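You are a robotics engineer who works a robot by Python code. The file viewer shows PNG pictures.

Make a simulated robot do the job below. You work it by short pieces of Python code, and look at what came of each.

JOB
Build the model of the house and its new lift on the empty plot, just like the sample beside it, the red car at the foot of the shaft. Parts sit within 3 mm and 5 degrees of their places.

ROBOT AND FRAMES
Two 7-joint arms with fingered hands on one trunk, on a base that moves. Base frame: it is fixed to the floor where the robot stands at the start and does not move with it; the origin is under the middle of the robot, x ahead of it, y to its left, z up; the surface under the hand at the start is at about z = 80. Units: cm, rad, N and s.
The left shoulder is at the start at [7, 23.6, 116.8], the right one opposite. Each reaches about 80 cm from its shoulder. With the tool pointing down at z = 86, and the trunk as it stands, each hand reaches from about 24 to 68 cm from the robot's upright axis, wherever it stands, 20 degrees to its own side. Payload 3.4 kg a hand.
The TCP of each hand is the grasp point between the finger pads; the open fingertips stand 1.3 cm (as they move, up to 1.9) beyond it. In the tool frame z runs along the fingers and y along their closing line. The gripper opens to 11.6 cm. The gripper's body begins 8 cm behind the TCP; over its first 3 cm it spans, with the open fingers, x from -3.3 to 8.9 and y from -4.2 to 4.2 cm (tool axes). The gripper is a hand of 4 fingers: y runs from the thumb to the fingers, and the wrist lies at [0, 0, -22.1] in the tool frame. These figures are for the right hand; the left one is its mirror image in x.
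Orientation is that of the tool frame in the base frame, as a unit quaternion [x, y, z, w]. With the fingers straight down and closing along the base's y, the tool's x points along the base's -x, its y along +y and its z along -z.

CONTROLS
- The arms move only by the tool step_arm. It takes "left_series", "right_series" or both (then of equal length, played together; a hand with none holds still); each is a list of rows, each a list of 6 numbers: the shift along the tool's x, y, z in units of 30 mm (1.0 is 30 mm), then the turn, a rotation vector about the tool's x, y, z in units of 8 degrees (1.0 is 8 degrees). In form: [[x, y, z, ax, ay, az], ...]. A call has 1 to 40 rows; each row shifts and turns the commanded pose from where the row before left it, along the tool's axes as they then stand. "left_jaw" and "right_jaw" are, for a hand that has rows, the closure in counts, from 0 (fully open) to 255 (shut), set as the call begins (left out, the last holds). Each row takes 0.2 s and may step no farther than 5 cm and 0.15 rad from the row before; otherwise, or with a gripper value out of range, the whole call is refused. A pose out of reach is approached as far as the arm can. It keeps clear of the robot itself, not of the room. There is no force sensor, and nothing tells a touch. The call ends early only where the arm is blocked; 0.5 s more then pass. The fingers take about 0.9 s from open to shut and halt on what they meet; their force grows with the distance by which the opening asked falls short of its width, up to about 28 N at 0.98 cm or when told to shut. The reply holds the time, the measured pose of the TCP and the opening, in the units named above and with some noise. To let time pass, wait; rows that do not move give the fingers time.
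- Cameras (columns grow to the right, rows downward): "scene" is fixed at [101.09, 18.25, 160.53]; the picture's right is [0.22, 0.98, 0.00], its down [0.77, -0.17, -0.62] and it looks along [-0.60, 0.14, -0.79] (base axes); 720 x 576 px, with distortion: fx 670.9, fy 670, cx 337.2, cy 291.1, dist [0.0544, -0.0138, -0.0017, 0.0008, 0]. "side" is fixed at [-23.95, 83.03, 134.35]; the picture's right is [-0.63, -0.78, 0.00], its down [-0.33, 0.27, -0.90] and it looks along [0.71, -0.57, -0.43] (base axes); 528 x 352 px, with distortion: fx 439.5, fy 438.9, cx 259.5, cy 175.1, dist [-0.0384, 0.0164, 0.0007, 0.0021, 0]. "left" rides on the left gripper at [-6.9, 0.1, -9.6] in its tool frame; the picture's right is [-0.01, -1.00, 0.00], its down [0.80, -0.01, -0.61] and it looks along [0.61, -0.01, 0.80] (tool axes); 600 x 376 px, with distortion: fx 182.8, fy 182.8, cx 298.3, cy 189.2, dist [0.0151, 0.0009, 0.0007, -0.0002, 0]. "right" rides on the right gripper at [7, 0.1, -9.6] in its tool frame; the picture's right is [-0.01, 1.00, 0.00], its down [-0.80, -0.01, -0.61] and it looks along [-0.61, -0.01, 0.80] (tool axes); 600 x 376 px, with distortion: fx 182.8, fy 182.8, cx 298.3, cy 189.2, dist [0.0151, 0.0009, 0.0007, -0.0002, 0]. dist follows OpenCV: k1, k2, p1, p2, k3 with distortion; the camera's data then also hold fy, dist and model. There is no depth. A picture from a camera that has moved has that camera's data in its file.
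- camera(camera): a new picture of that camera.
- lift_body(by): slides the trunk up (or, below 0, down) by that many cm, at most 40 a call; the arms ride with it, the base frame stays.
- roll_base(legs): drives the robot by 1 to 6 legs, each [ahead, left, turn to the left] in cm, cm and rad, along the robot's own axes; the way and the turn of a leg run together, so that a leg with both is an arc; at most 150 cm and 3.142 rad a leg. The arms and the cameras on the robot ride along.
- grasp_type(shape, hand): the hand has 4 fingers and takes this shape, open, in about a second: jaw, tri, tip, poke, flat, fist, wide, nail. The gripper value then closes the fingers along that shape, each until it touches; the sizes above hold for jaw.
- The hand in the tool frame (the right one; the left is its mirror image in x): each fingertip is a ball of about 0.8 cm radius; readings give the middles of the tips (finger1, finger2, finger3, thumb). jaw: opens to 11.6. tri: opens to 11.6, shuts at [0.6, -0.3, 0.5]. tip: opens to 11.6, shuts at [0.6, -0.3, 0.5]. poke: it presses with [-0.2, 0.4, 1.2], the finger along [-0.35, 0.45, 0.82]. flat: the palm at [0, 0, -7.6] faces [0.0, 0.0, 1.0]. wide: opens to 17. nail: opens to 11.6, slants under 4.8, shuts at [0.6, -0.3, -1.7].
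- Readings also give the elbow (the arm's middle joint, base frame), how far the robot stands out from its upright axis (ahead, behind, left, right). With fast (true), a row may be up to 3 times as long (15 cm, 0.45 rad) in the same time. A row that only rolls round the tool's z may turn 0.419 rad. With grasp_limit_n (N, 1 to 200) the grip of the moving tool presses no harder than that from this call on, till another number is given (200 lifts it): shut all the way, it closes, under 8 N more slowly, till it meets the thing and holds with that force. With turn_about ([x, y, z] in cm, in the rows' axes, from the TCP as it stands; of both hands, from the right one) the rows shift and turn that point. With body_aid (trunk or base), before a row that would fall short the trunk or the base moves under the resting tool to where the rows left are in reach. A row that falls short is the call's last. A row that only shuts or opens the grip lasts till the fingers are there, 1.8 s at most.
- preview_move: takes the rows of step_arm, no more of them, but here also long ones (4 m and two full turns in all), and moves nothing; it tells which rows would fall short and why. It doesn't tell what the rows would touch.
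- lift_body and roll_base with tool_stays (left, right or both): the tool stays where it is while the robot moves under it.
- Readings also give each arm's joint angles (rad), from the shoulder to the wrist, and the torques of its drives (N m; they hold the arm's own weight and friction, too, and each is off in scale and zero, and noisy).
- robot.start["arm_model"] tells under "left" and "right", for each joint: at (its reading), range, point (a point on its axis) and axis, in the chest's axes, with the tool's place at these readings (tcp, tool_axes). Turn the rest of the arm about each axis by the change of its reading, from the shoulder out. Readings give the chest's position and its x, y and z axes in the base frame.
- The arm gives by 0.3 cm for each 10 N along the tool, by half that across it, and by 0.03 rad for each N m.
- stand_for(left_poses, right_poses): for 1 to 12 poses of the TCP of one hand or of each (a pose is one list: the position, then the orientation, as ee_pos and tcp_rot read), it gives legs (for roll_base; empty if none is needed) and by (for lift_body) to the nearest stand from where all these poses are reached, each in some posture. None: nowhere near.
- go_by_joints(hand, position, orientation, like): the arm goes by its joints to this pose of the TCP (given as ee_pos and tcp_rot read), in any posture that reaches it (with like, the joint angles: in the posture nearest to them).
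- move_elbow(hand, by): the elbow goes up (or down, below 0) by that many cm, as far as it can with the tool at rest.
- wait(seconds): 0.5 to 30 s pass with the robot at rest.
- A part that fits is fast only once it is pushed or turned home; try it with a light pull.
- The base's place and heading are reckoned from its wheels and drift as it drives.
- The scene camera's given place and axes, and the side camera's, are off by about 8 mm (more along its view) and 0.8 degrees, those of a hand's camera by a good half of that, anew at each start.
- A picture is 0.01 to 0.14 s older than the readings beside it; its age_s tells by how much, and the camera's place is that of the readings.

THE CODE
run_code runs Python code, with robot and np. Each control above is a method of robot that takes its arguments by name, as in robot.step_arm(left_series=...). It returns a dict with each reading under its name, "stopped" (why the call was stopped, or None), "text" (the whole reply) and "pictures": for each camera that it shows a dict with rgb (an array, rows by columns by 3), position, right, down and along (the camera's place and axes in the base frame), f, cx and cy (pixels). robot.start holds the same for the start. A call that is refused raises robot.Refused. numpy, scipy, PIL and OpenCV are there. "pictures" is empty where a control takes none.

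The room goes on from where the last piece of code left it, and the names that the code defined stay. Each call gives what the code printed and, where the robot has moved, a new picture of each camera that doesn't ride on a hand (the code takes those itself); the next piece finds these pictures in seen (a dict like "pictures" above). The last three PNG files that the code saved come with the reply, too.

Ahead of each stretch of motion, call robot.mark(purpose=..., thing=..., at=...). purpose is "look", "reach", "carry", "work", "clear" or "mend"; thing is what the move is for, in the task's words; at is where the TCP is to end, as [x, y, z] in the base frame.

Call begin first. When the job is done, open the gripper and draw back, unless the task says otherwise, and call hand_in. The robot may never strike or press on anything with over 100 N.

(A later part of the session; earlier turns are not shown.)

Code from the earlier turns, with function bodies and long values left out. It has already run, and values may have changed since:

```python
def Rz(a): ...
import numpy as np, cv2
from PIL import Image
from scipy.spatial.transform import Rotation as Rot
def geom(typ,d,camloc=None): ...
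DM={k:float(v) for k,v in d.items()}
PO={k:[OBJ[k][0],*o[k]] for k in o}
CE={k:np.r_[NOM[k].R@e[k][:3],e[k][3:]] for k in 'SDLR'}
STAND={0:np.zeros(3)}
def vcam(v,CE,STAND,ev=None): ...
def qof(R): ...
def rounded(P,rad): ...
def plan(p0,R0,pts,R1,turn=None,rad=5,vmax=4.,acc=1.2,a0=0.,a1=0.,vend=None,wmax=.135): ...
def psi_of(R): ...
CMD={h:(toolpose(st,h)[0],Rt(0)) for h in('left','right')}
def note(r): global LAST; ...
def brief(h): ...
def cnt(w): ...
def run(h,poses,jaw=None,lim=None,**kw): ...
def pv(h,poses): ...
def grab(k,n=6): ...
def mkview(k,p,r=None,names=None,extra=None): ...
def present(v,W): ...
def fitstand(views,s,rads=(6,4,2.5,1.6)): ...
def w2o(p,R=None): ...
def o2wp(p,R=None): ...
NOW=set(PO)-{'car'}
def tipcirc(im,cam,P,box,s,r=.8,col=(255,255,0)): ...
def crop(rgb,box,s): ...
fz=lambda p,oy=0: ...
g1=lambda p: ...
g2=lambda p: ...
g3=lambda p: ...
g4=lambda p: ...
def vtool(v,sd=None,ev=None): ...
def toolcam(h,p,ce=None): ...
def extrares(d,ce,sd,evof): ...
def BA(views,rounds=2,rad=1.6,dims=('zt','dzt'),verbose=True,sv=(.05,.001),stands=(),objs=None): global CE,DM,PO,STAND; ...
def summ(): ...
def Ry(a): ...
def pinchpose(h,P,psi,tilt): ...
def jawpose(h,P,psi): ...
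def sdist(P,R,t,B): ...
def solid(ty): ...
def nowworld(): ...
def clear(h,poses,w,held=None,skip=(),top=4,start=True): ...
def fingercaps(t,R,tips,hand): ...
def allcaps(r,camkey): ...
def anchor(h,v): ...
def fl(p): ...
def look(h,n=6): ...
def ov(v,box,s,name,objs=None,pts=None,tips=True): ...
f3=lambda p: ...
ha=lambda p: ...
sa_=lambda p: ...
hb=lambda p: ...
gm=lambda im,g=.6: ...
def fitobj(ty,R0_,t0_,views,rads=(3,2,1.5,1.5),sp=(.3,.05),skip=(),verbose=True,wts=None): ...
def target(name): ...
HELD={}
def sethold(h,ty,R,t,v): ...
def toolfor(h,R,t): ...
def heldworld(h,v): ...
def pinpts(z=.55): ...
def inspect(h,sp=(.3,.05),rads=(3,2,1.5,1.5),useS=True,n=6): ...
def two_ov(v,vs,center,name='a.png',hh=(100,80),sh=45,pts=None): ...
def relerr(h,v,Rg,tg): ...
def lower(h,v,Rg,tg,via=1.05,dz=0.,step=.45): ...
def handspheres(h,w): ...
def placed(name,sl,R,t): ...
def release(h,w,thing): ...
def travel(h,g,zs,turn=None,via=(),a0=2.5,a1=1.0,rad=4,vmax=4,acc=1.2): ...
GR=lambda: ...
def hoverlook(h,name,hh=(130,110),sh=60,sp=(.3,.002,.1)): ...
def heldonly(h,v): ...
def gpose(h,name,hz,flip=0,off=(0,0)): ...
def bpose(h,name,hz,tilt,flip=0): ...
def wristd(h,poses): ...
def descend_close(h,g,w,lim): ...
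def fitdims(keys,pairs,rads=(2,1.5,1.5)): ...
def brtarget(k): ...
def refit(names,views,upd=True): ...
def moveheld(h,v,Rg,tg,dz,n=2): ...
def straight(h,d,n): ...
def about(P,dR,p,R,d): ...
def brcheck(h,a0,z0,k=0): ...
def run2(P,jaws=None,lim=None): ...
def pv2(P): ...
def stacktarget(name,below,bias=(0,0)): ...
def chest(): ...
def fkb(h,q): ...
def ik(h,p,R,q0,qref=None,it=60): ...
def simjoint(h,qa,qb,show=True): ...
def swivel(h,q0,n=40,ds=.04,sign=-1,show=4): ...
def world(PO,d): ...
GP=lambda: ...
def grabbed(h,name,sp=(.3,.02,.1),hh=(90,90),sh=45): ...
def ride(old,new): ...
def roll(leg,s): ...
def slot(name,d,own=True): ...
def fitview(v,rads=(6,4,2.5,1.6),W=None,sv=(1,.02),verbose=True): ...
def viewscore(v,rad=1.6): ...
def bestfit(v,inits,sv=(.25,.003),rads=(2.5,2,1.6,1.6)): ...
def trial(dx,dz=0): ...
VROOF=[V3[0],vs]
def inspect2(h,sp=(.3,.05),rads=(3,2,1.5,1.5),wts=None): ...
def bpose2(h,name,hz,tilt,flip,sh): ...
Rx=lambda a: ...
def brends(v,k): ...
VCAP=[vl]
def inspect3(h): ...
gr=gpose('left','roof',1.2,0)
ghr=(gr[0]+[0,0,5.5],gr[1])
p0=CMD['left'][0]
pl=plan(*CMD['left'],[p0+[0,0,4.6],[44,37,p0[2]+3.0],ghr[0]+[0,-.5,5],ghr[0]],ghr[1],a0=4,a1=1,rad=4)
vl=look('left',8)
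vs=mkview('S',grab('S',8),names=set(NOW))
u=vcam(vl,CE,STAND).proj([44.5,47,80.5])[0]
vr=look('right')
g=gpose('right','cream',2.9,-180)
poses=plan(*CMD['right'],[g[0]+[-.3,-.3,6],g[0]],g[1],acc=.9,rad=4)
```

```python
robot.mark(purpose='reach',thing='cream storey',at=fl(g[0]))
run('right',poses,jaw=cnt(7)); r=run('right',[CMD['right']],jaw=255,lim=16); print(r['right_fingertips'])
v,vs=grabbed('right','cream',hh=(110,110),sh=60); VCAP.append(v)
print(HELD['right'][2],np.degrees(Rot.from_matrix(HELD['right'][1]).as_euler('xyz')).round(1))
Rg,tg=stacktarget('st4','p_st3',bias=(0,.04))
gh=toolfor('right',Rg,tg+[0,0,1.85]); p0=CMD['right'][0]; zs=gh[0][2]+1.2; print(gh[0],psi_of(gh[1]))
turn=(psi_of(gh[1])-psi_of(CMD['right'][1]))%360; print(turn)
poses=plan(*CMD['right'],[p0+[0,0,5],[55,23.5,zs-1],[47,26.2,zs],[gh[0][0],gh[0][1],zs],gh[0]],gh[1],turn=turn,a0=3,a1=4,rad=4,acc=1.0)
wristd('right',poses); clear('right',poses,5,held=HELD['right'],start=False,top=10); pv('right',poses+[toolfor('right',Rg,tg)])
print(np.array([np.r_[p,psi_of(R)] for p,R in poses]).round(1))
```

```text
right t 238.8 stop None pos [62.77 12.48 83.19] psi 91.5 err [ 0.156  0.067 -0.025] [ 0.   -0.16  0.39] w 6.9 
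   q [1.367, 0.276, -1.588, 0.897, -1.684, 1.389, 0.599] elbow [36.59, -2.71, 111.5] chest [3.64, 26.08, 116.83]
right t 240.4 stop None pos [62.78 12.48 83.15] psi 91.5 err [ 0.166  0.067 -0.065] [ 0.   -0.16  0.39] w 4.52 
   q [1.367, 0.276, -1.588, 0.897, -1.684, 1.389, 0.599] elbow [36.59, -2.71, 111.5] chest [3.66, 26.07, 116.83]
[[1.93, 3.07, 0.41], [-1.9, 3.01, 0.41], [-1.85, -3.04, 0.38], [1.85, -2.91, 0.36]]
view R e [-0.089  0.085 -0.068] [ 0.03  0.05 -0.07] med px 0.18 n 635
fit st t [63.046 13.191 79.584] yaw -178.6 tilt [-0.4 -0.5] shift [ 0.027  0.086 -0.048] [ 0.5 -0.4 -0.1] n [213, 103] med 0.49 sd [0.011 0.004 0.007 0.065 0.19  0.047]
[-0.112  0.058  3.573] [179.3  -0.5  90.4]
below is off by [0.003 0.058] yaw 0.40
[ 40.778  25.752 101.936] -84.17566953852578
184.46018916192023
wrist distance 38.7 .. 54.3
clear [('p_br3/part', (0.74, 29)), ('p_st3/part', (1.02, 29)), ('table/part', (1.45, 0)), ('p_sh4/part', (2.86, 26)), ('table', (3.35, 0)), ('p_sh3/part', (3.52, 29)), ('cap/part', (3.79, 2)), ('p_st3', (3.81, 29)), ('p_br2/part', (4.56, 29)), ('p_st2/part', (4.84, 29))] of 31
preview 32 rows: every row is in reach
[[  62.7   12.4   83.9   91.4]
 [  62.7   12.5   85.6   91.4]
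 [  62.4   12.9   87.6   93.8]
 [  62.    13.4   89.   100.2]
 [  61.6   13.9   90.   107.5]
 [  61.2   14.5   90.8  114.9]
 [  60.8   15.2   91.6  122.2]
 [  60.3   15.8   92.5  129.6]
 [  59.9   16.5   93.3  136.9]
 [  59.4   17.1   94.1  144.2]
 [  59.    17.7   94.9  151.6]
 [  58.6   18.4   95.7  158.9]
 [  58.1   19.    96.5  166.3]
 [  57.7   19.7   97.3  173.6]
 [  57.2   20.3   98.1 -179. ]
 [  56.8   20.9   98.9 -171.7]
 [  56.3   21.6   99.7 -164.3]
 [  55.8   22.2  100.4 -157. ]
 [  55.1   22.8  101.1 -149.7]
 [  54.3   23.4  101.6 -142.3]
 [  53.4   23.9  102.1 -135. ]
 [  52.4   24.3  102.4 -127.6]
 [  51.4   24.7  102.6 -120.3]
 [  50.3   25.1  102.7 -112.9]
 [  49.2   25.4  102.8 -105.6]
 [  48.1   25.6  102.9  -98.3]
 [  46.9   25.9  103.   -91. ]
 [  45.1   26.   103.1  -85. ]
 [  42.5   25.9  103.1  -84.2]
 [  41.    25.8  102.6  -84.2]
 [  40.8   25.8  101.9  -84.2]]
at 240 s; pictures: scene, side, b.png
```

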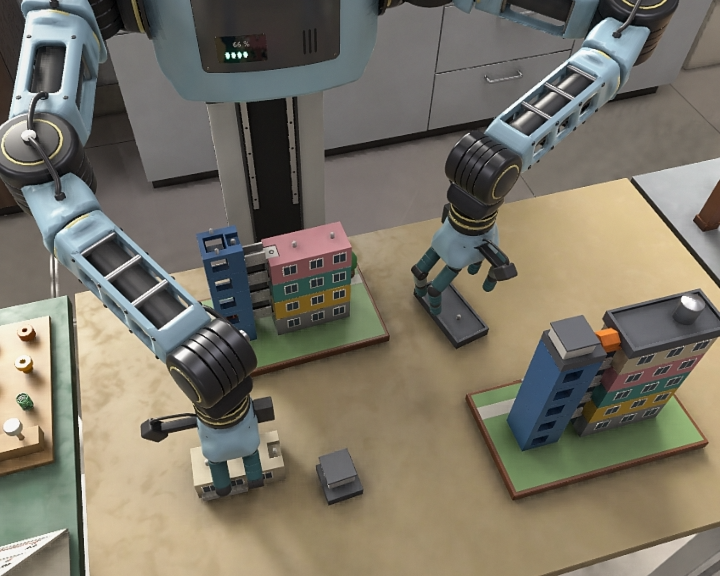

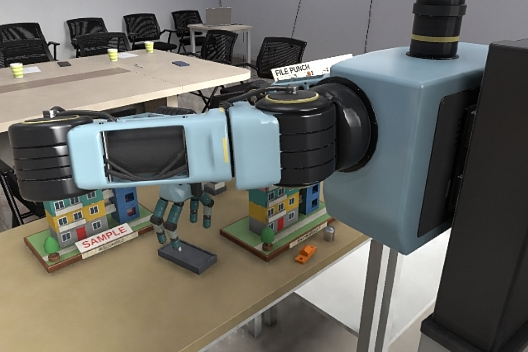

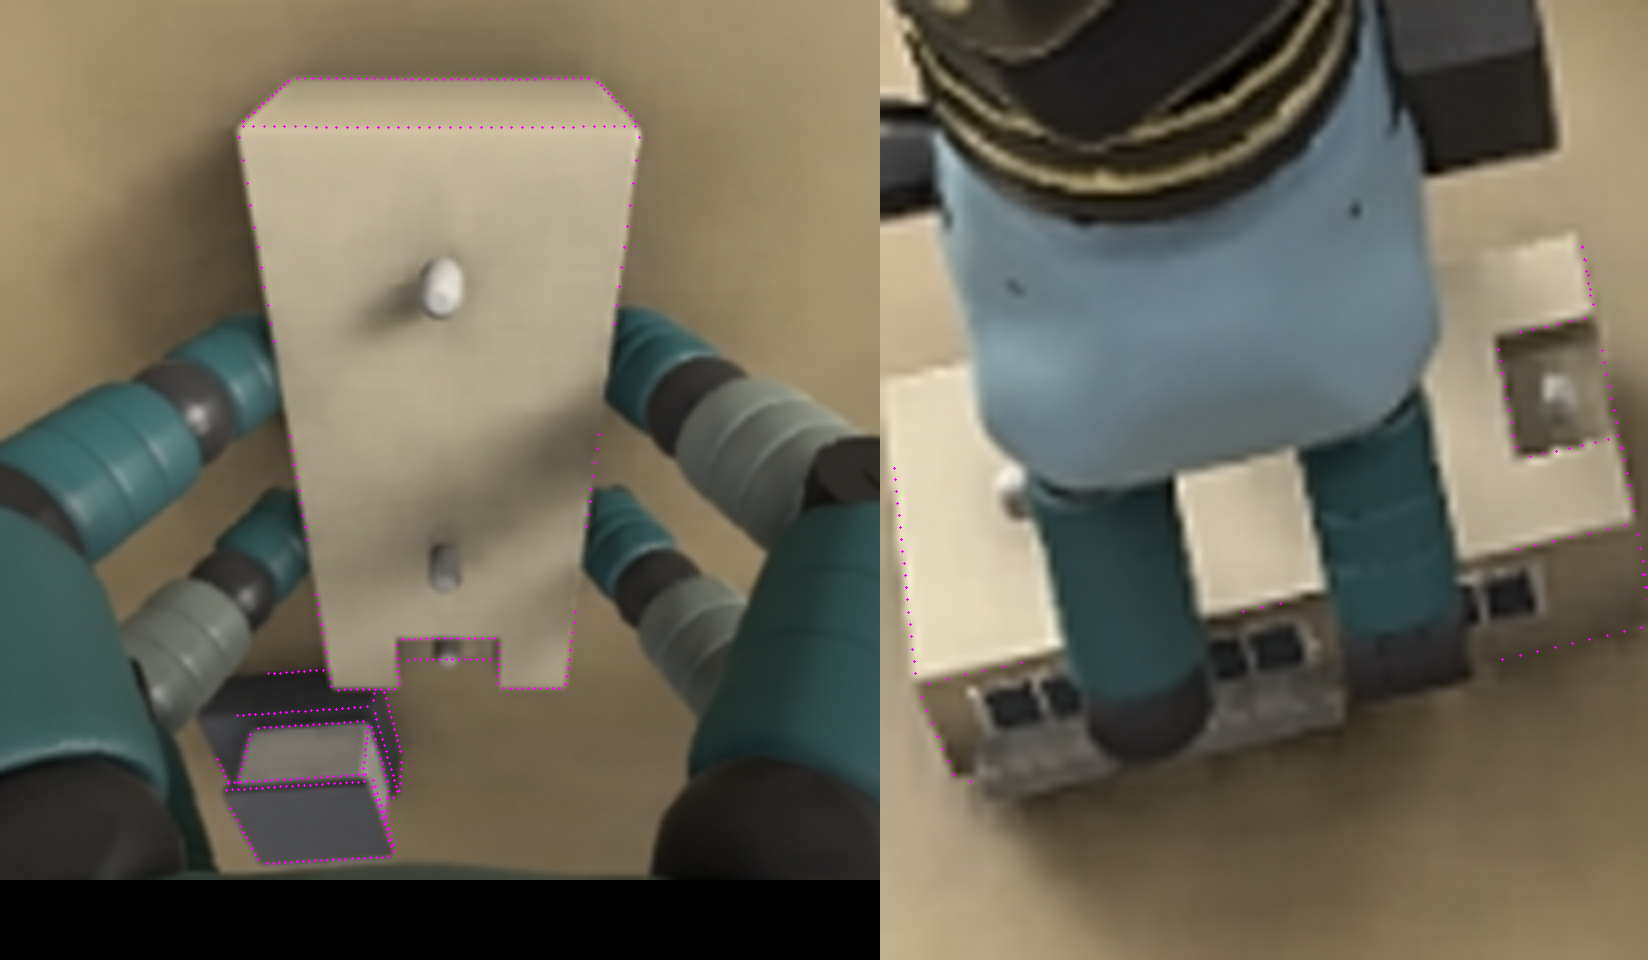

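```python
robot.mark(purpose='carry',thing='cream storey',at=fl(toolfor('right',Rg,tg)[0]))
run('right',poses)
v,vs=inspect3('right')
R_,t_=fitobj(*v['extra']['held'],[v,vs],sp=(.1,.01),rads=(2,1.5,1.2))
refit(['p_st3','p_sh4'],[v,vs],upd=False)
relerr('right',v,Rg,tg); two_ov(v,vs,tg+[0,0,2.],hh=(130,110),sh=55)
ov(v,(0,0,600,376),3,'b.png')
```

```text
right t 247.1 stop None pos [ 40.87  25.68 102.05] psi -84.7 err [ 0.092 -0.072  0.114] [ 0.16 -0.51 -0.56] w 4.48 
   q [1.63, 0.342, -1.398, 1.887, -1.475, 1.719, -1.686] elbow [36.41, -4.46, 118.74] chest [3.62, 26.1, 116.83]
344 [0.071 0.107 0.004] [-0.11 -0.05 -0.11]
345 [0.07  0.107 0.004] [-0.11 -0.05 -0.11]
344 [0.071 0.107 0.004] [-0.11 -0.05 -0.11]
344 [0.071 0.107 0.005] [-0.11 -0.05 -0.11]
actual - commanded [-0.072  0.127  0.098]
fit st t [41.146 26.362 98.465] yaw 5.2 tilt [-1.  -0.5] shift [0.006 0.01  0.004] [ 0.4 -0.4  0.1] n [194, 140] med 0.27 sd [0.01  0.005 0.006 0.057 0.162 0.046]
fit st t [41.192 26.24  92.767] yaw 6.5 tilt [-0.  -0.5] shift [0.012 0.005 0.075] [ 0.5 -0.   0.3] n [80, 108] med 0.51 sd [0.015 0.006 0.02  0.098 0.141 0.119]
fit sh t [42.279 15.26  96.493] yaw 5.9 tilt [-0.1 -0.2] shift [ 0.017 -0.    -0.019] [ 0.2 -0.1 -0.1] n [122, 170] med 0.38 sd [0.01  0.008 0.006 0.103 0.127 0.142]
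part vs seat (seat axes): d [-0.024  0.138  1.949] rot [ 0.11 -0.58 -0.82]
at 247 s; pictures: scene, side, a.png, b.png
```

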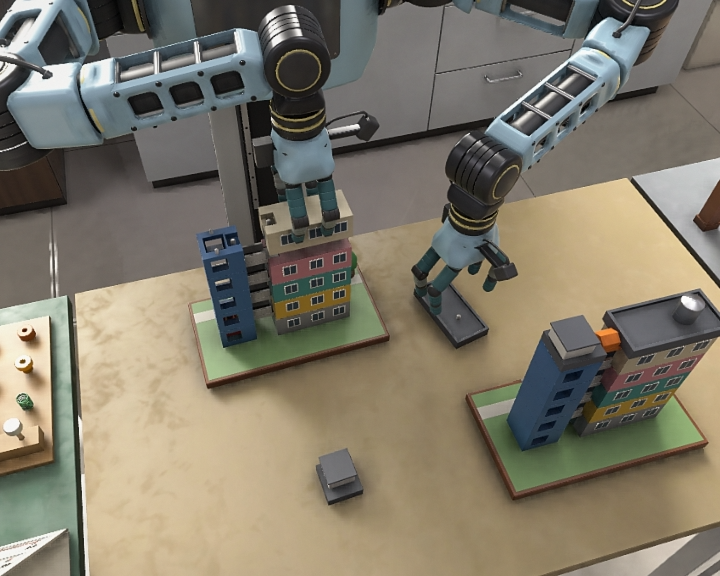

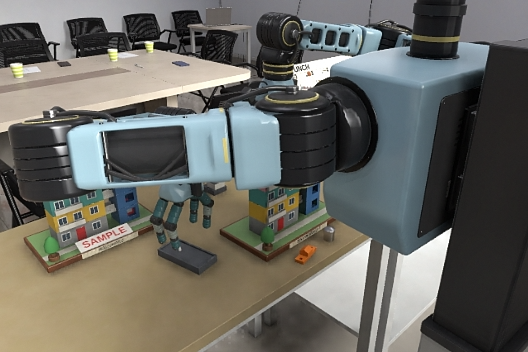

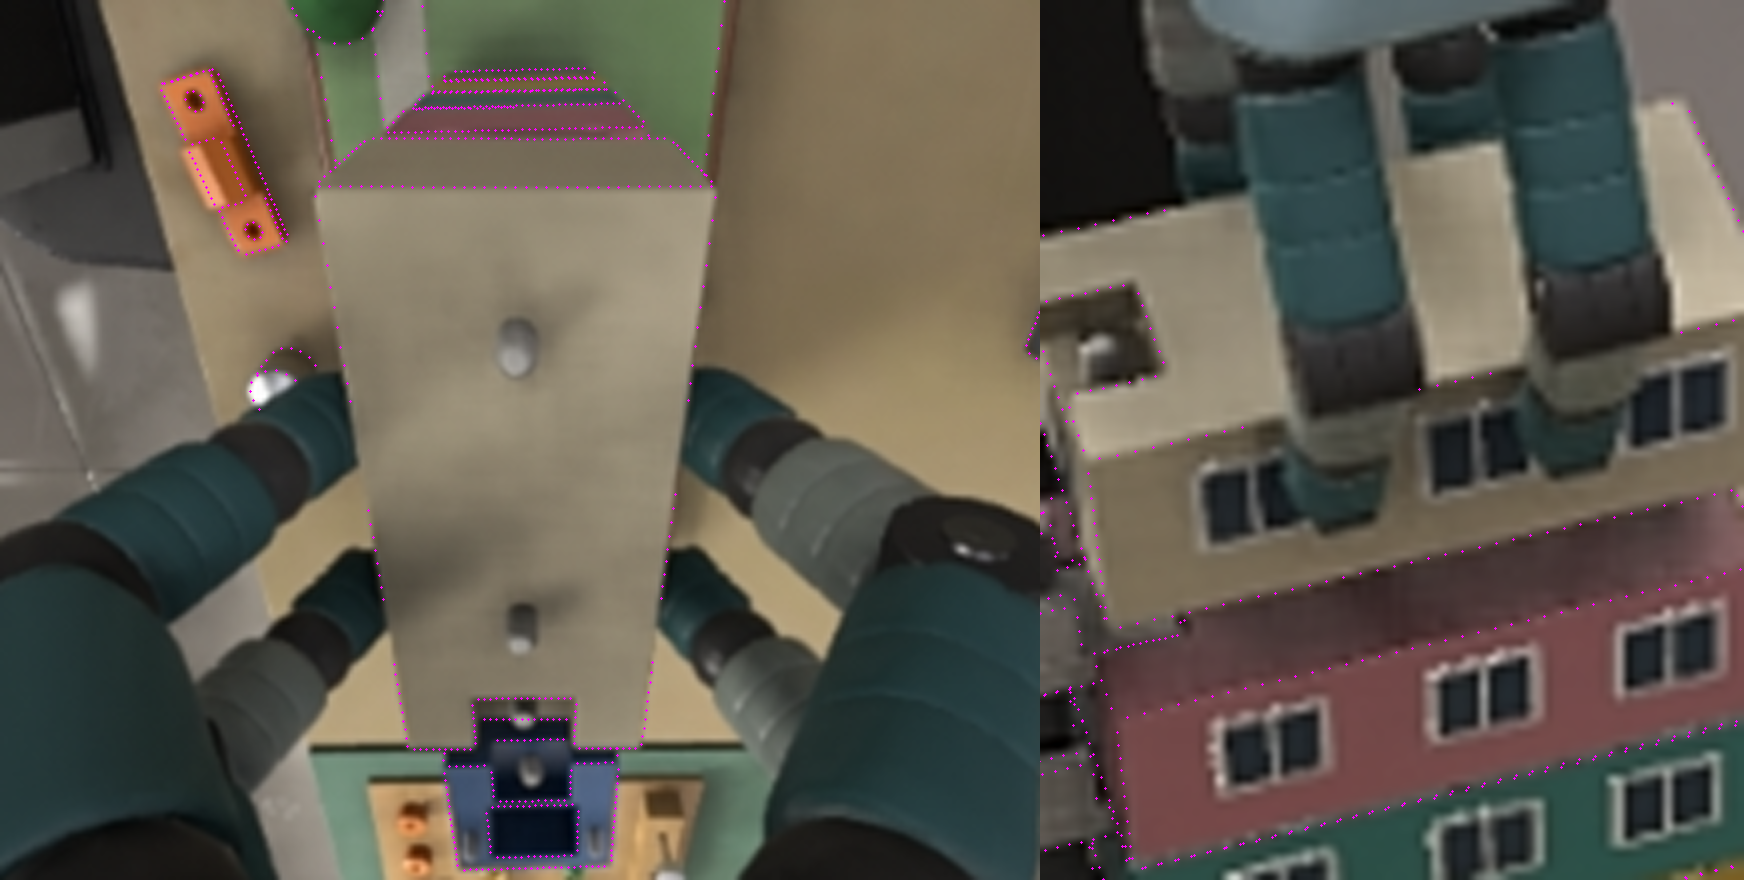

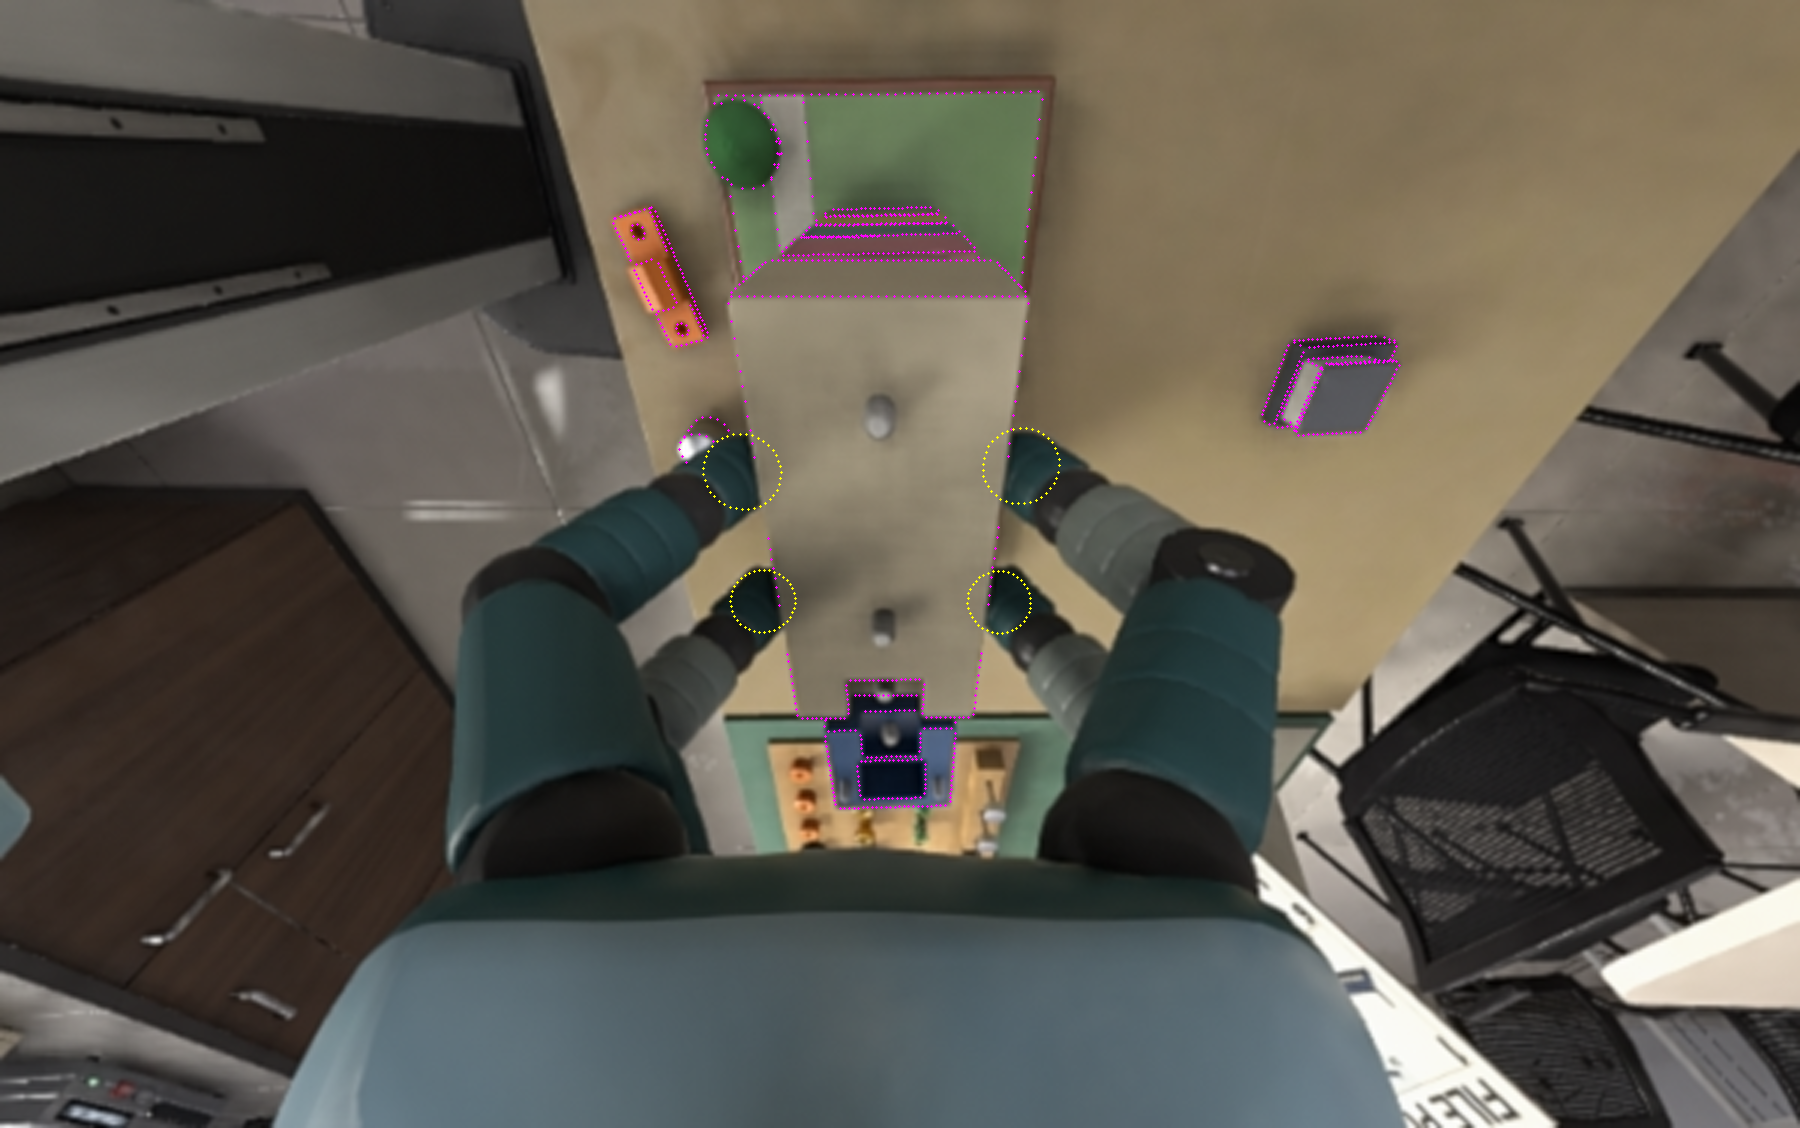

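```python
v['extra']={'held':('st',R_,t_)}; sethold('right','st',R_,t_,v)
PO['p_st3'][1:4]=[41.188,26.238,np.radians(6.3)]; PO['p_sh4'][1:4]=[42.272,15.26,np.radians(5.95)]
Rg=Rz(np.radians(6.1)); tg=np.array([41.185,26.245,target('st4')[2][2]])
moveheld('right',v,Rg,tg,1.25,n=2)
v,vs=inspect3('right')
R_,t_=fitobj(*v['extra']['held'],[v,vs],sp=(.1,.01),rads=(2,1.5,1.2))
refit(['p_st3','p_sh4'],[v,vs],upd=False)
relerr('right',v,Rg,tg); two_ov(v,vs,tg+[0,0,2.],hh=(130,110),sh=55)
```

```text
right t 247.8 stop None pos [ 40.72  25.85 101.36] psi -83.8 err [-0.084  0.056  0.028] [-0.02  0.35  0.24] w 4.48 
   q [1.618, 0.335, -1.408, 1.868, -1.473, 1.721, -1.714] elbow [36.77, -4.37, 118.44] chest [3.61, 26.11, 116.83]
377 [-0.077 -0.007 -0.055] [ 0.01 -0.12 -0.15]
376 [-0.077 -0.007 -0.056] [ 0.01 -0.12 -0.15]
376 [-0.077 -0.007 -0.056] [ 0.01 -0.12 -0.15]
376 [-0.077 -0.007 -0.056] [ 0.01 -0.12 -0.15]
actual - commanded [-0.07   0.118  0.086]
fit st t [41.124 26.359 97.84 ] yaw 6.2 tilt [-0.1 -0.1] shift [ 0.014 -0.003 -0.008] [ 0.1 -0.2 -0. ] n [179, 136] med 0.38 sd [0.009 0.006 0.006 0.063 0.155 0.047]
fit st t [41.187 26.245 92.694] yaw 6.2 tilt [-0.3 -0.2] shift [-0.001  0.007  0.002] [ 0.2 -0.3 -0.1] n [86, 132] med 0.27 sd [0.015 0.006 0.019 0.078 0.133 0.099]
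fit sh t [42.287 15.267 96.498] yaw 5.9 tilt [-0.1 -0.2] shift [ 0.015  0.007 -0.013] [ 0.2 -0.1 -0. ] n [128, 172] med 0.38 sd [0.009 0.007 0.006 0.099 0.126 0.137]
part vs seat (seat axes): d [-0.062  0.124  1.336] rot [-0.02  0.08  0.11]
at 248 s; pictures: scene, side, a.png
```

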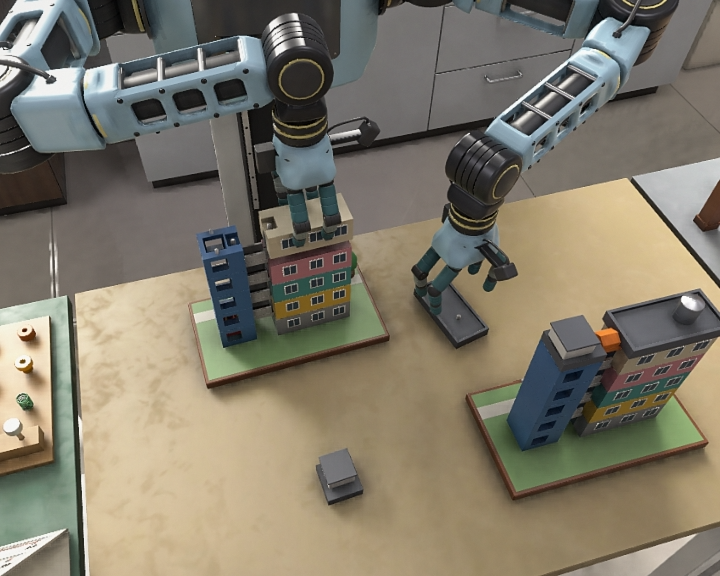

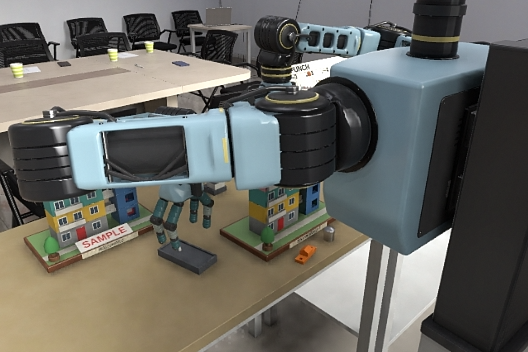

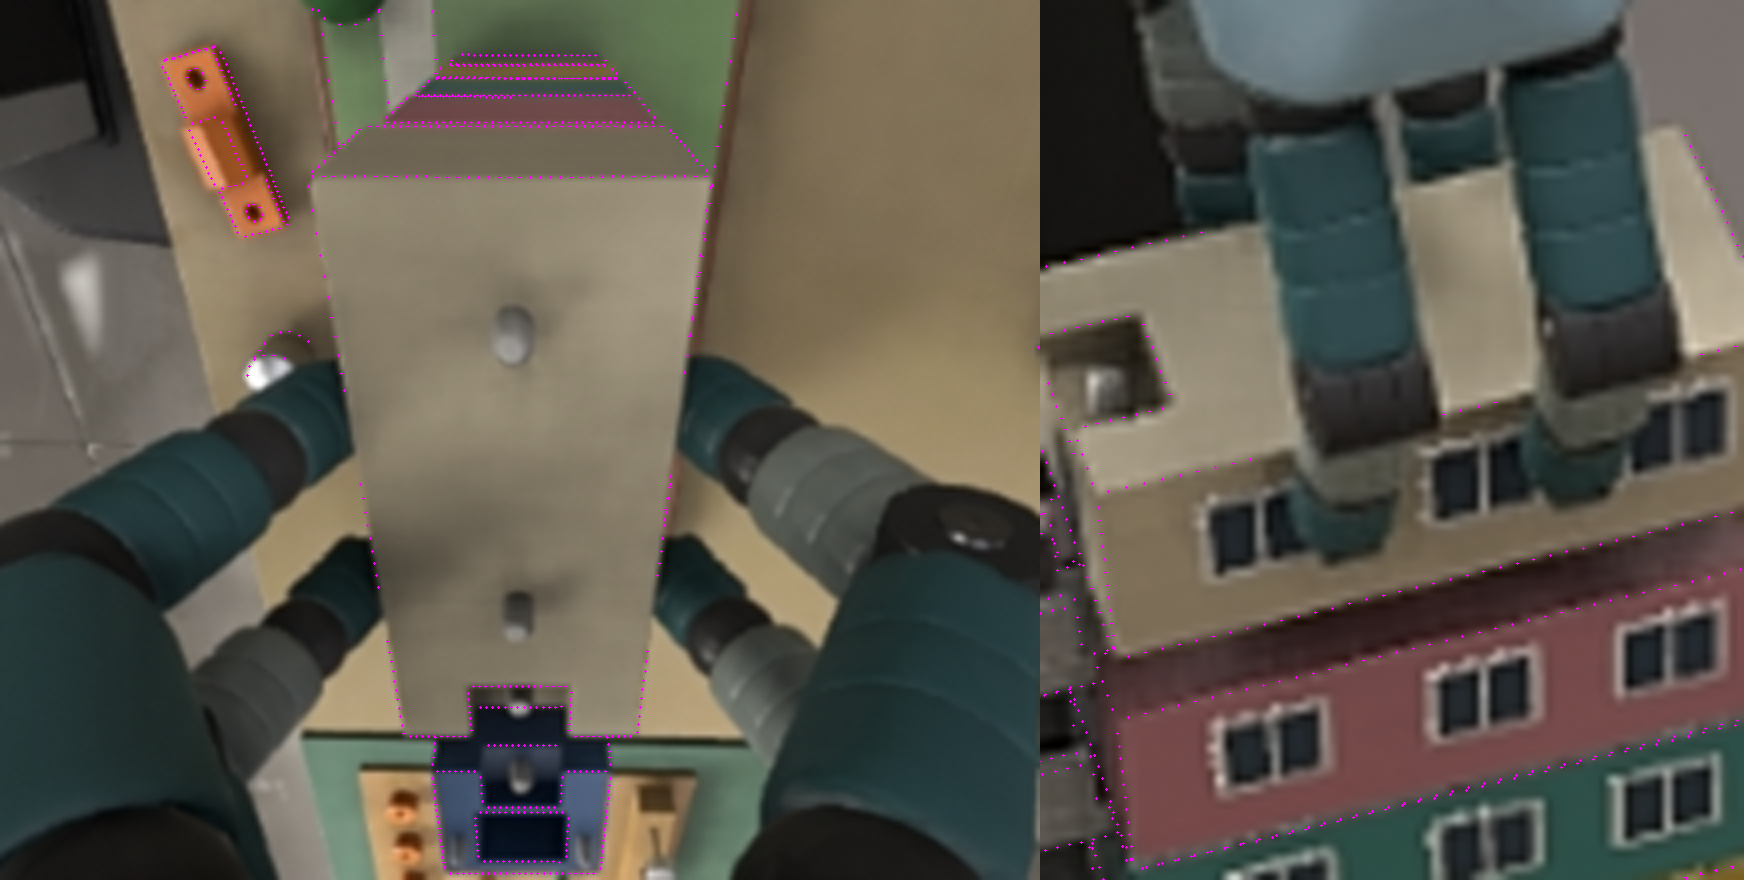

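```python
p,R=CMD['right']; run('right',[(p+Rg@[.045,-.09,-.25],R)])
v,vs=inspect3('right')
relerr('right',v,Rg,tg)
```

```text
right t 248.3 stop None pos [ 40.9   25.63 100.98] psi -83.8 err [ 0.042 -0.08  -0.102] [-0.02  0.35  0.24] w 4.48 
   q [1.613, 0.339, -1.412, 1.871, -1.478, 1.716, -1.717] elbow [36.65, -4.55, 118.2] chest [3.61, 26.1, 116.83]
399 [-0.123 -0.146 -0.048] [ 0.08  0.   -0.02]
400 [-0.123 -0.147 -0.048] [ 0.08  0.   -0.02]
399 [-0.122 -0.149 -0.048] [ 0.09  0.   -0.03]
400 [-0.123 -0.148 -0.048] [ 0.09  0.   -0.02]
actual - commanded [-0.06   0.042 -0.012]
part vs seat (seat axes): d [-0.025 -0.034  0.988] rot [0.12 0.24 0.11]
at 248 s; pictures: scene, side
```

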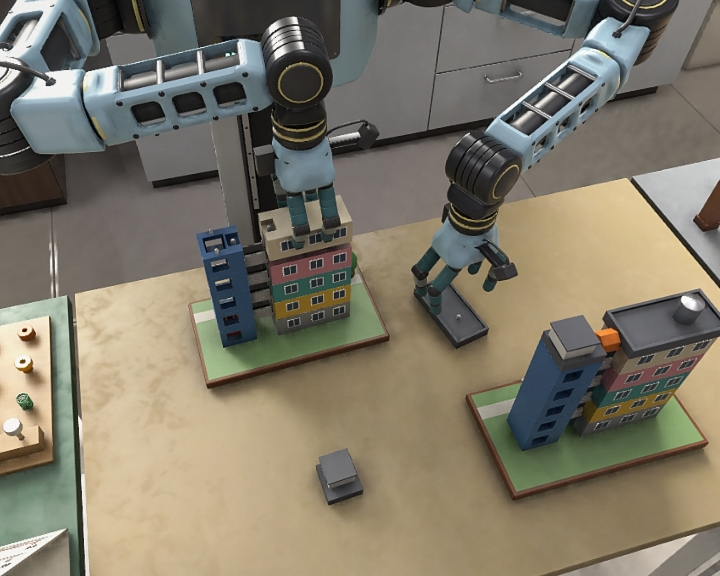

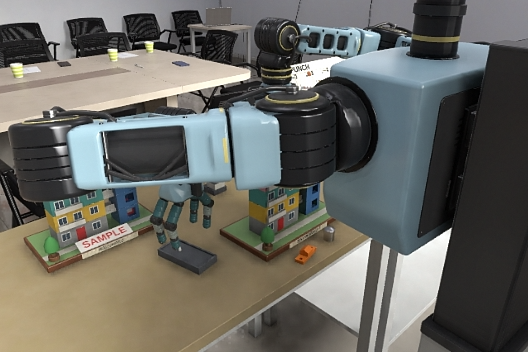

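```python
p,R=CMD['right']; d=Rg@[.01,.035,0]
run('right',[(p+d*.6+[0,0,-.3],R),(p+d+[0,0,-.72],R),(p+d+[0,0,-1.1],R)])
v,vs=inspect3('right')
R_,t_=fitobj(*v['extra']['held'],[v,vs],sp=(.1,.01),rads=(2,1.5,1.2))
Rs,ts=fitobj(*world(PO,DM)['p_sh4'],[v,vs],skip={'p_sh4'},sp=(.1,.003,.05),rads=(2,1.5,1.5))
pa=t_+R_@[0,DM['pn'],3.]; pb=ts+Rs@[0,DM['sn'],3.]; print(np.linalg.norm(pa-pb),Rg.T@(pa-pb))
relerr('right',v,Rg,tg); two_ov(v,vs,tg+[0,0,2.],hh=(130,110),sh=55); VOR=[v]
```

```text
right t 249.2 stop None pos [ 40.81  25.74 100.07] psi -83.8 err [-0.055 -0.005  0.088] [-0.02  0.35  0.24] w 4.51 
   q [1.597, 0.34, -1.428, 1.876, -1.499, 1.7, -1.717] elbow [36.53, -4.57, 117.96] chest [3.59, 26.1, 116.84]
413 [0.023 0.079 0.101] [-0.04 -0.05 -0.03]
413 [0.023 0.078 0.103] [-0.04 -0.05 -0.02]
413 [0.023 0.078 0.103] [-0.04 -0.05 -0.02]
412 [0.023 0.077 0.103] [-0.04 -0.05 -0.03]
actual - commanded [-0.062  0.05   0.145]
fit st t [41.171 26.259 96.586] yaw 6.1 tilt [ 0.2 -0.3] shift [0.006 0.011 0.03 ] [ 0.3 -0.1 -0.1] n [204, 133] med 0.34 sd [0.01  0.005 0.006 0.057 0.167 0.05 ]
fit sh t [42.277 15.273 96.487] yaw 5.8 tilt [-0.1 -0.3] shift [ 0.005  0.013 -0.025] [ 0.3 -0.1 -0.2] n [148, 172] med 0.43 sd [0.009 0.007 0.006 0.098 0.122 0.131]
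4.636751356719274 [0.079 4.636 0.063]
part vs seat (seat axes): d [-0.02   0.005  0.045] rot [0.05 0.3  0.1 ]
at 249 s; pictures: scene, side, a.png
```

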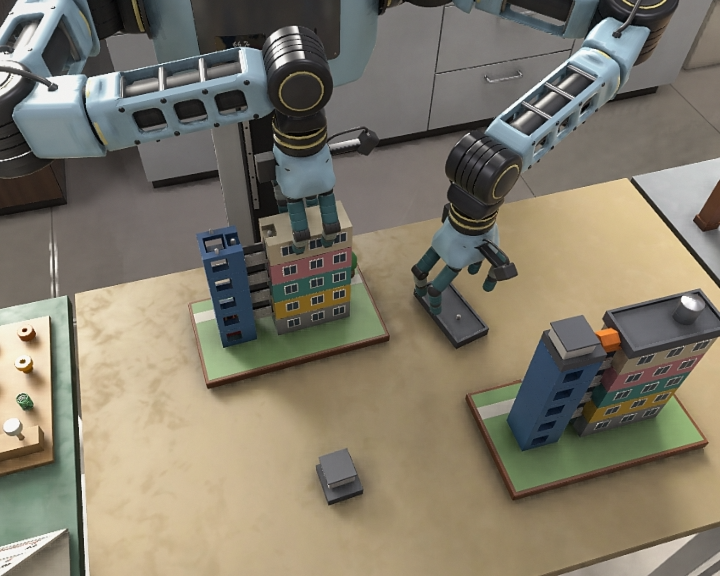

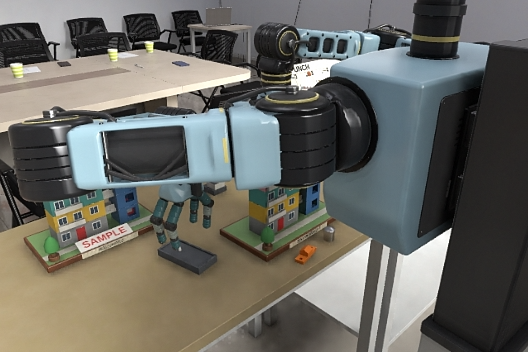

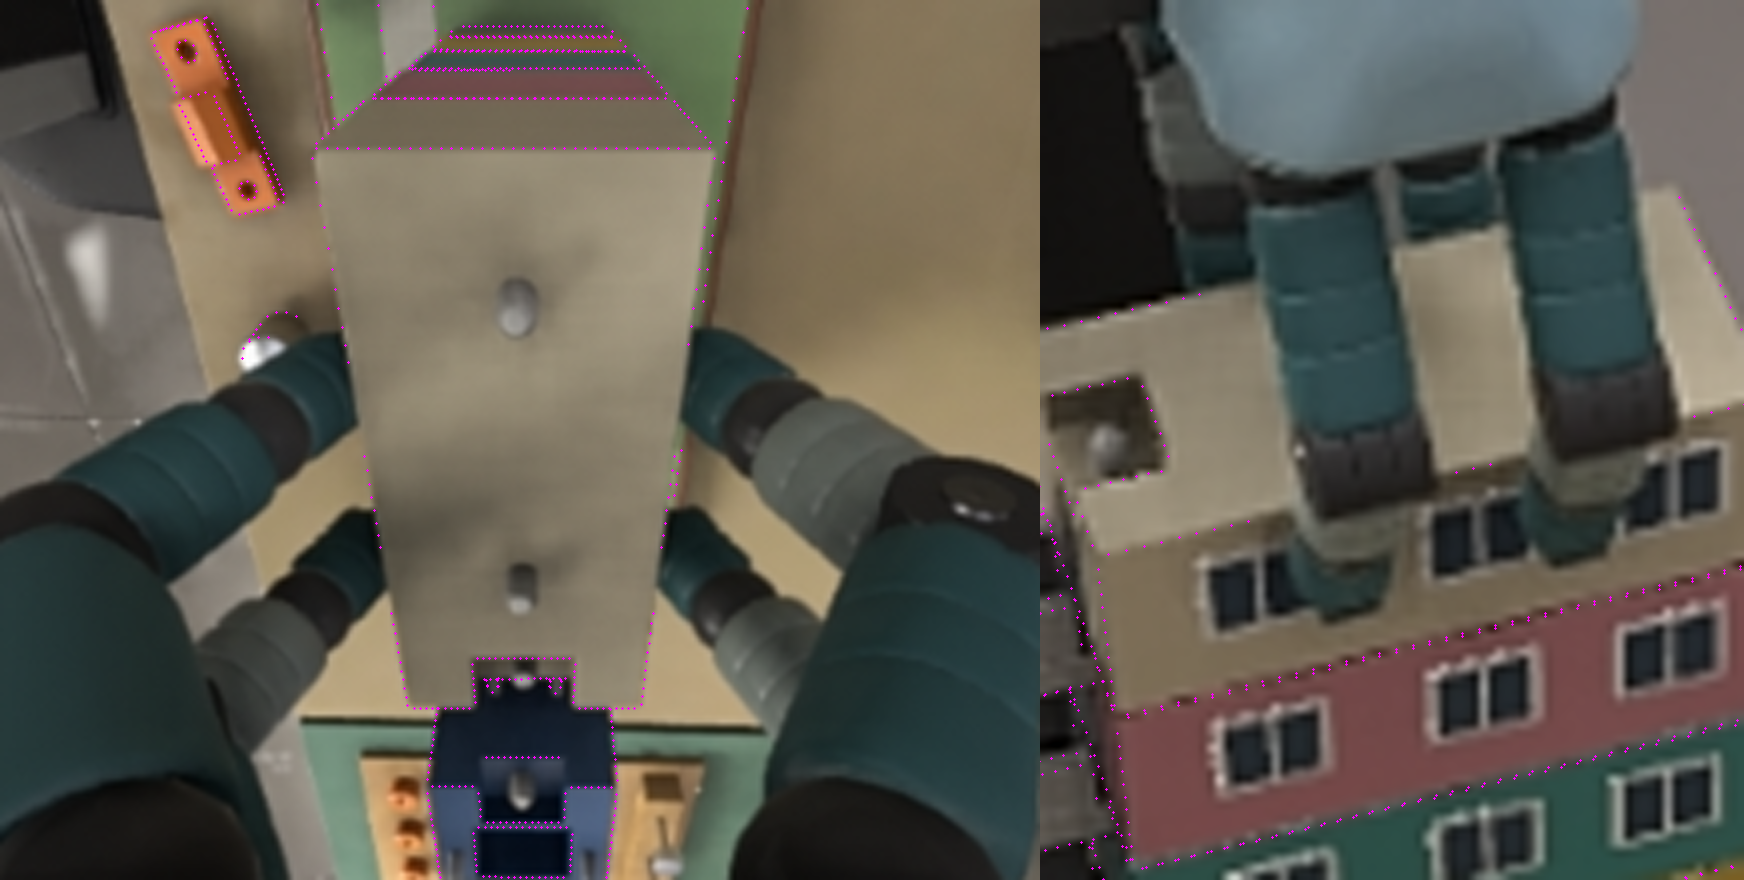

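```python
placed('p_st4','st4',R_,t_); PO['p_sh4'][1:4]=[42.276,15.268,np.radians(5.88)]; anchor('right',v)
release('right',6.6,'cream storey')
Rg,tg=brtarget(4); yb=np.degrees(np.arctan2(Rg[1,0],Rg[0,0]))
go=bpose2('right','orange',1.2,17,180,.2); gho=(go[0]+[0,0,3.2],go[1]); p0=CMD['right'][0]; print(go[0],psi_of(go[1]))
pr=plan(*CMD['right'],[p0+[0,0,4.6],[30,25.5,p0[2]+3.5],gho[0]+[0,0,5],gho[0]],gho[1],a0=4,a1=1,rad=3.5)
wristd('right',pr+[go]); clear('right',pr,6.6,top=6); clear('right',[gho,go],3.4,start=False,top=6)
gp=w2o(*pinchpose('right',tg+[0,0,1.2]+Rg@[0,.2,0],yb+270,17))
for w in(0,1.5,3.2): clear('right',[gp],w,start=False,top=2)
back=plan(*go,[go[0]+[0,0,gp[0][2]+3.3-go[0][2]],gp[0]+[0,0,3.3],gp[0]],gp[1],rad=4,a0=3,a1=2)
pv('right',pr+plan(*gho,[go[0]],go[1],acc=.9)+back); print(np.array([np.r_[p,psi_of(R)] for p,R in pr]).round(1))
```

```text
right t 250.4 stop None pos [40.8  25.74 99.9 ] psi -83.8 err [-0.003 -0.056 -0.227] [-0.04  0.04  0.14] w 6.63 
   q [1.595, 0.34, -1.429, 1.878, -1.501, 1.698, -1.717] elbow [36.66, -4.38, 117.89] chest [3.51, 26.09, 116.86]
pin spacing 4.647 yaw 5.29 vs nominal [-0.002  0.06   0.   ]
[29.658 25.567 81.988] -71.67482554470578
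wrist distance 32.4 .. 39.1
clear [('p_st4', (0.73, 0)), ('p_tree', (1.76, 11)), ('plot', (1.77, 11)), ('p_st3', (1.81, 9)), ('p_st2', (1.86, 11)), ('p_st1', (2.46, 11))] of 12
clear [('table', (0.11, 0)), ('plot', (0.34, 0)), ('orange', (0.68, 0)), ('p_tree', (0.84, 0)), ('p_st1', (2.23, 0)), ('p_st2', (2.3, 0))] of 2
clear [('p_sh4', (0.41, 0)), ('p_st4', (0.53, 0))] of 1
clear [('p_sh4', (0.31, 0)), ('p_st4', (0.51, 0))] of 1
clear [('p_sh4', (0.34, 0)), ('p_st4', (0.5, 0))] of 1
preview 29 rows: every row is in reach
[[ 40.8  25.8 100.9 -84. ]
 [ 40.6  25.8 102.7 -84. ]
 [ 38.5  25.7 104.4 -83.8]
 [ 35.   25.6 104.1 -82.1]
 [ 31.7  25.5 103.5 -80.3]
 [ 30.   25.5 100.7 -78.5]
 [ 29.8  25.5  97.3 -76.6]
 [ 29.8  25.5  93.8 -74.8]
 [ 29.7  25.6  90.5 -73.1]
 [ 29.7  25.6  87.8 -71.9]
 [ 29.7  25.6  85.9 -71.7]
 [ 29.7  25.6  85.2 -71.7]]
at 250 s; pictures: scene, side
```

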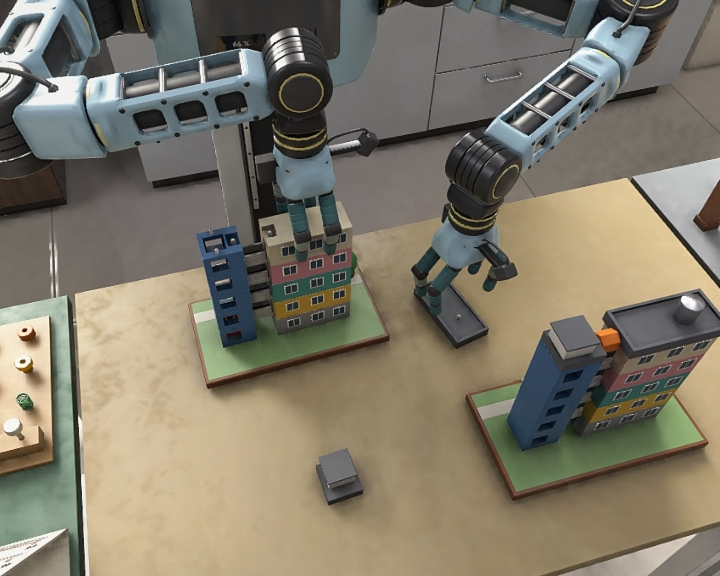

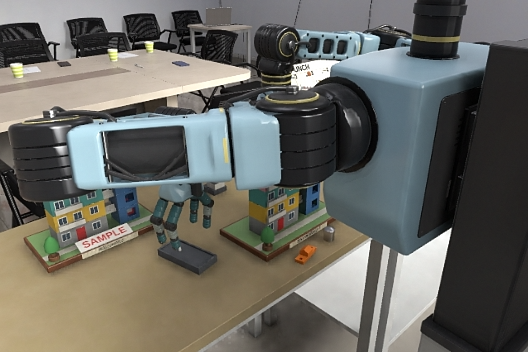

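```python
robot.mark(purpose='reach',thing='orange bridge',at=fl(go[0]))
run('right',pr)
vr=look('right',8); fitview(vr,rads=(3,2,1.6,1.6),sv=(.25,.003)); anchor('right',vr); vs=mkview('S',grab('S',6),names=set(NOW)); VOR.append(vr)
ov(vr,(0,0,600,376),3,'b.png')
u=vcam(vr,CE,STAND).proj([PO['orange'][1],PO['orange'][2],80.5])[0]; print(u); box=(int(u[0])-40,int(u[1])-55,int(u[0])+40,int(u[1])+45); a=ov(vr,box,10,None,tips=False)
im=np.array(Image.fromarray(vr['rgb']).crop(box).resize((a.shape[1],a.shape[0]),Image.BICUBIC)); Image.fromarray(np.hstack([a,im])).save('a.png'); print(box)
print(np.array(geom('or',DM)[0]).round(2).tolist())
```

```text
right t 253.4 stop None pos [29.64 25.47 85.05] psi -71.4 err [-0.018 -0.097 -0.138] [-0.02 -0.26  0.31] w 6.63 
   q [1.534, 0.028, -1.899, 2.023, -1.723, 1.588, -1.452] elbow [37.51, 3.9, 115.24] chest [3.56, 26.13, 117.14]
view R e [-0.12   0.143  0.066] [-0.01  0.04 -0.13] med px 0.23 n 781
[294.515 126.947]
(254, 71, 334, 171)
[[[-0.99, -3.06, 0.0], [0.99, -3.06, 0.0]], [[-0.99, -3.06, 0.0], [-0.99, -3.06, 0.72]], [[0.99, -3.06, 0.0], [0.99, 3.06, 0.0]], [[0.99, -3.06, 0.0], [0.99, -3.06, 0.72]], [[0.99, 3.06, 0.0], [-0.99, 3.06, 0.0]], [[0.99, 3.06, 0.0], [0.99, 3.06, 0.72]], [[-0.99, 3.06, 0.0], [-0.99, -3.06, 0.0]], [[-0.99, 3.06, 0.0], [-0.99, 3.06, 0.72]], [[-0.99, 1.1, 0.72], [-0.99, 3.06, 0.72]], [[-0.99, 3.06, 0.72], [0.99, 3.06, 0.72]], [[0.99, 3.06, 0.72], [0.99, 1.1, 0.72]], [[0.34, 2.3, 0.72], [0.24, 2.55, 0.72]], [[0.24, 2.55, 0.72], [0.0, 2.65, 0.72]], [[0.0, 2.65, 0.72], [-0.24, 2.55, 0.72]], [[-0.24, 2.55, 0.72], [-0.34, 2.3, 0.72]], [[-0.34, 2.3, 0.72], [-0.24, 2.06, 0.72]], [[-0.24, 2.06, 0.72], [-0.0, 1.96, 0.72]], [[-0.0, 1.96, 0.72], [0.24, 2.06, 0.72]], [[0.24, 2.06, 0.72], [0.34, 2.3, 0.72]], [[-0.99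, -1.1, 0.72], [-0.99, -3.06, 0.72]], [[-0.99, -3.06, 0.72], [0.99, -3.06, 0.72]], [[0.99, -3.06, 0.72], [0.99, -1.1, 0.72]], [[0.34, -2.3, 0.72], [0.24, -2.06, 0.72]], [[0.24, -2.06, 0.72], [0.0, -1.96, 0.72]], [[0.0, -1.96, 0.72], [-0.24, -2.06, 0.72]], [[-0.24, -2.06, 0.72], [-0.34, -2.3, 0.72]], [[-0.34, -2.3, 0.72], [-0.24, -2.55, 0.72]], [[-0.24, -2.55, 0.72], [-0.0, -2.65, 0.72]], [[-0.0, -2.65, 0.72], [0.24, -2.55, 0.72]], [[0.24, -2.55, 0.72], [0.34, -2.3, 0.72]], [[-0.65, -1.1, 1.66], [0.65, -1.1, 1.66]], [[0.65, -1.1, 1.66], [0.65, 1.1, 1.66]], [[0.65, 1.1, 1.66], [-0.65, 1.1, 1.66]], [[-0.65, 1.1, 1.66], [-0.65, -1.1, 1.66]]]
at 253 s; pictures: scene, side, b.png, a.png
```

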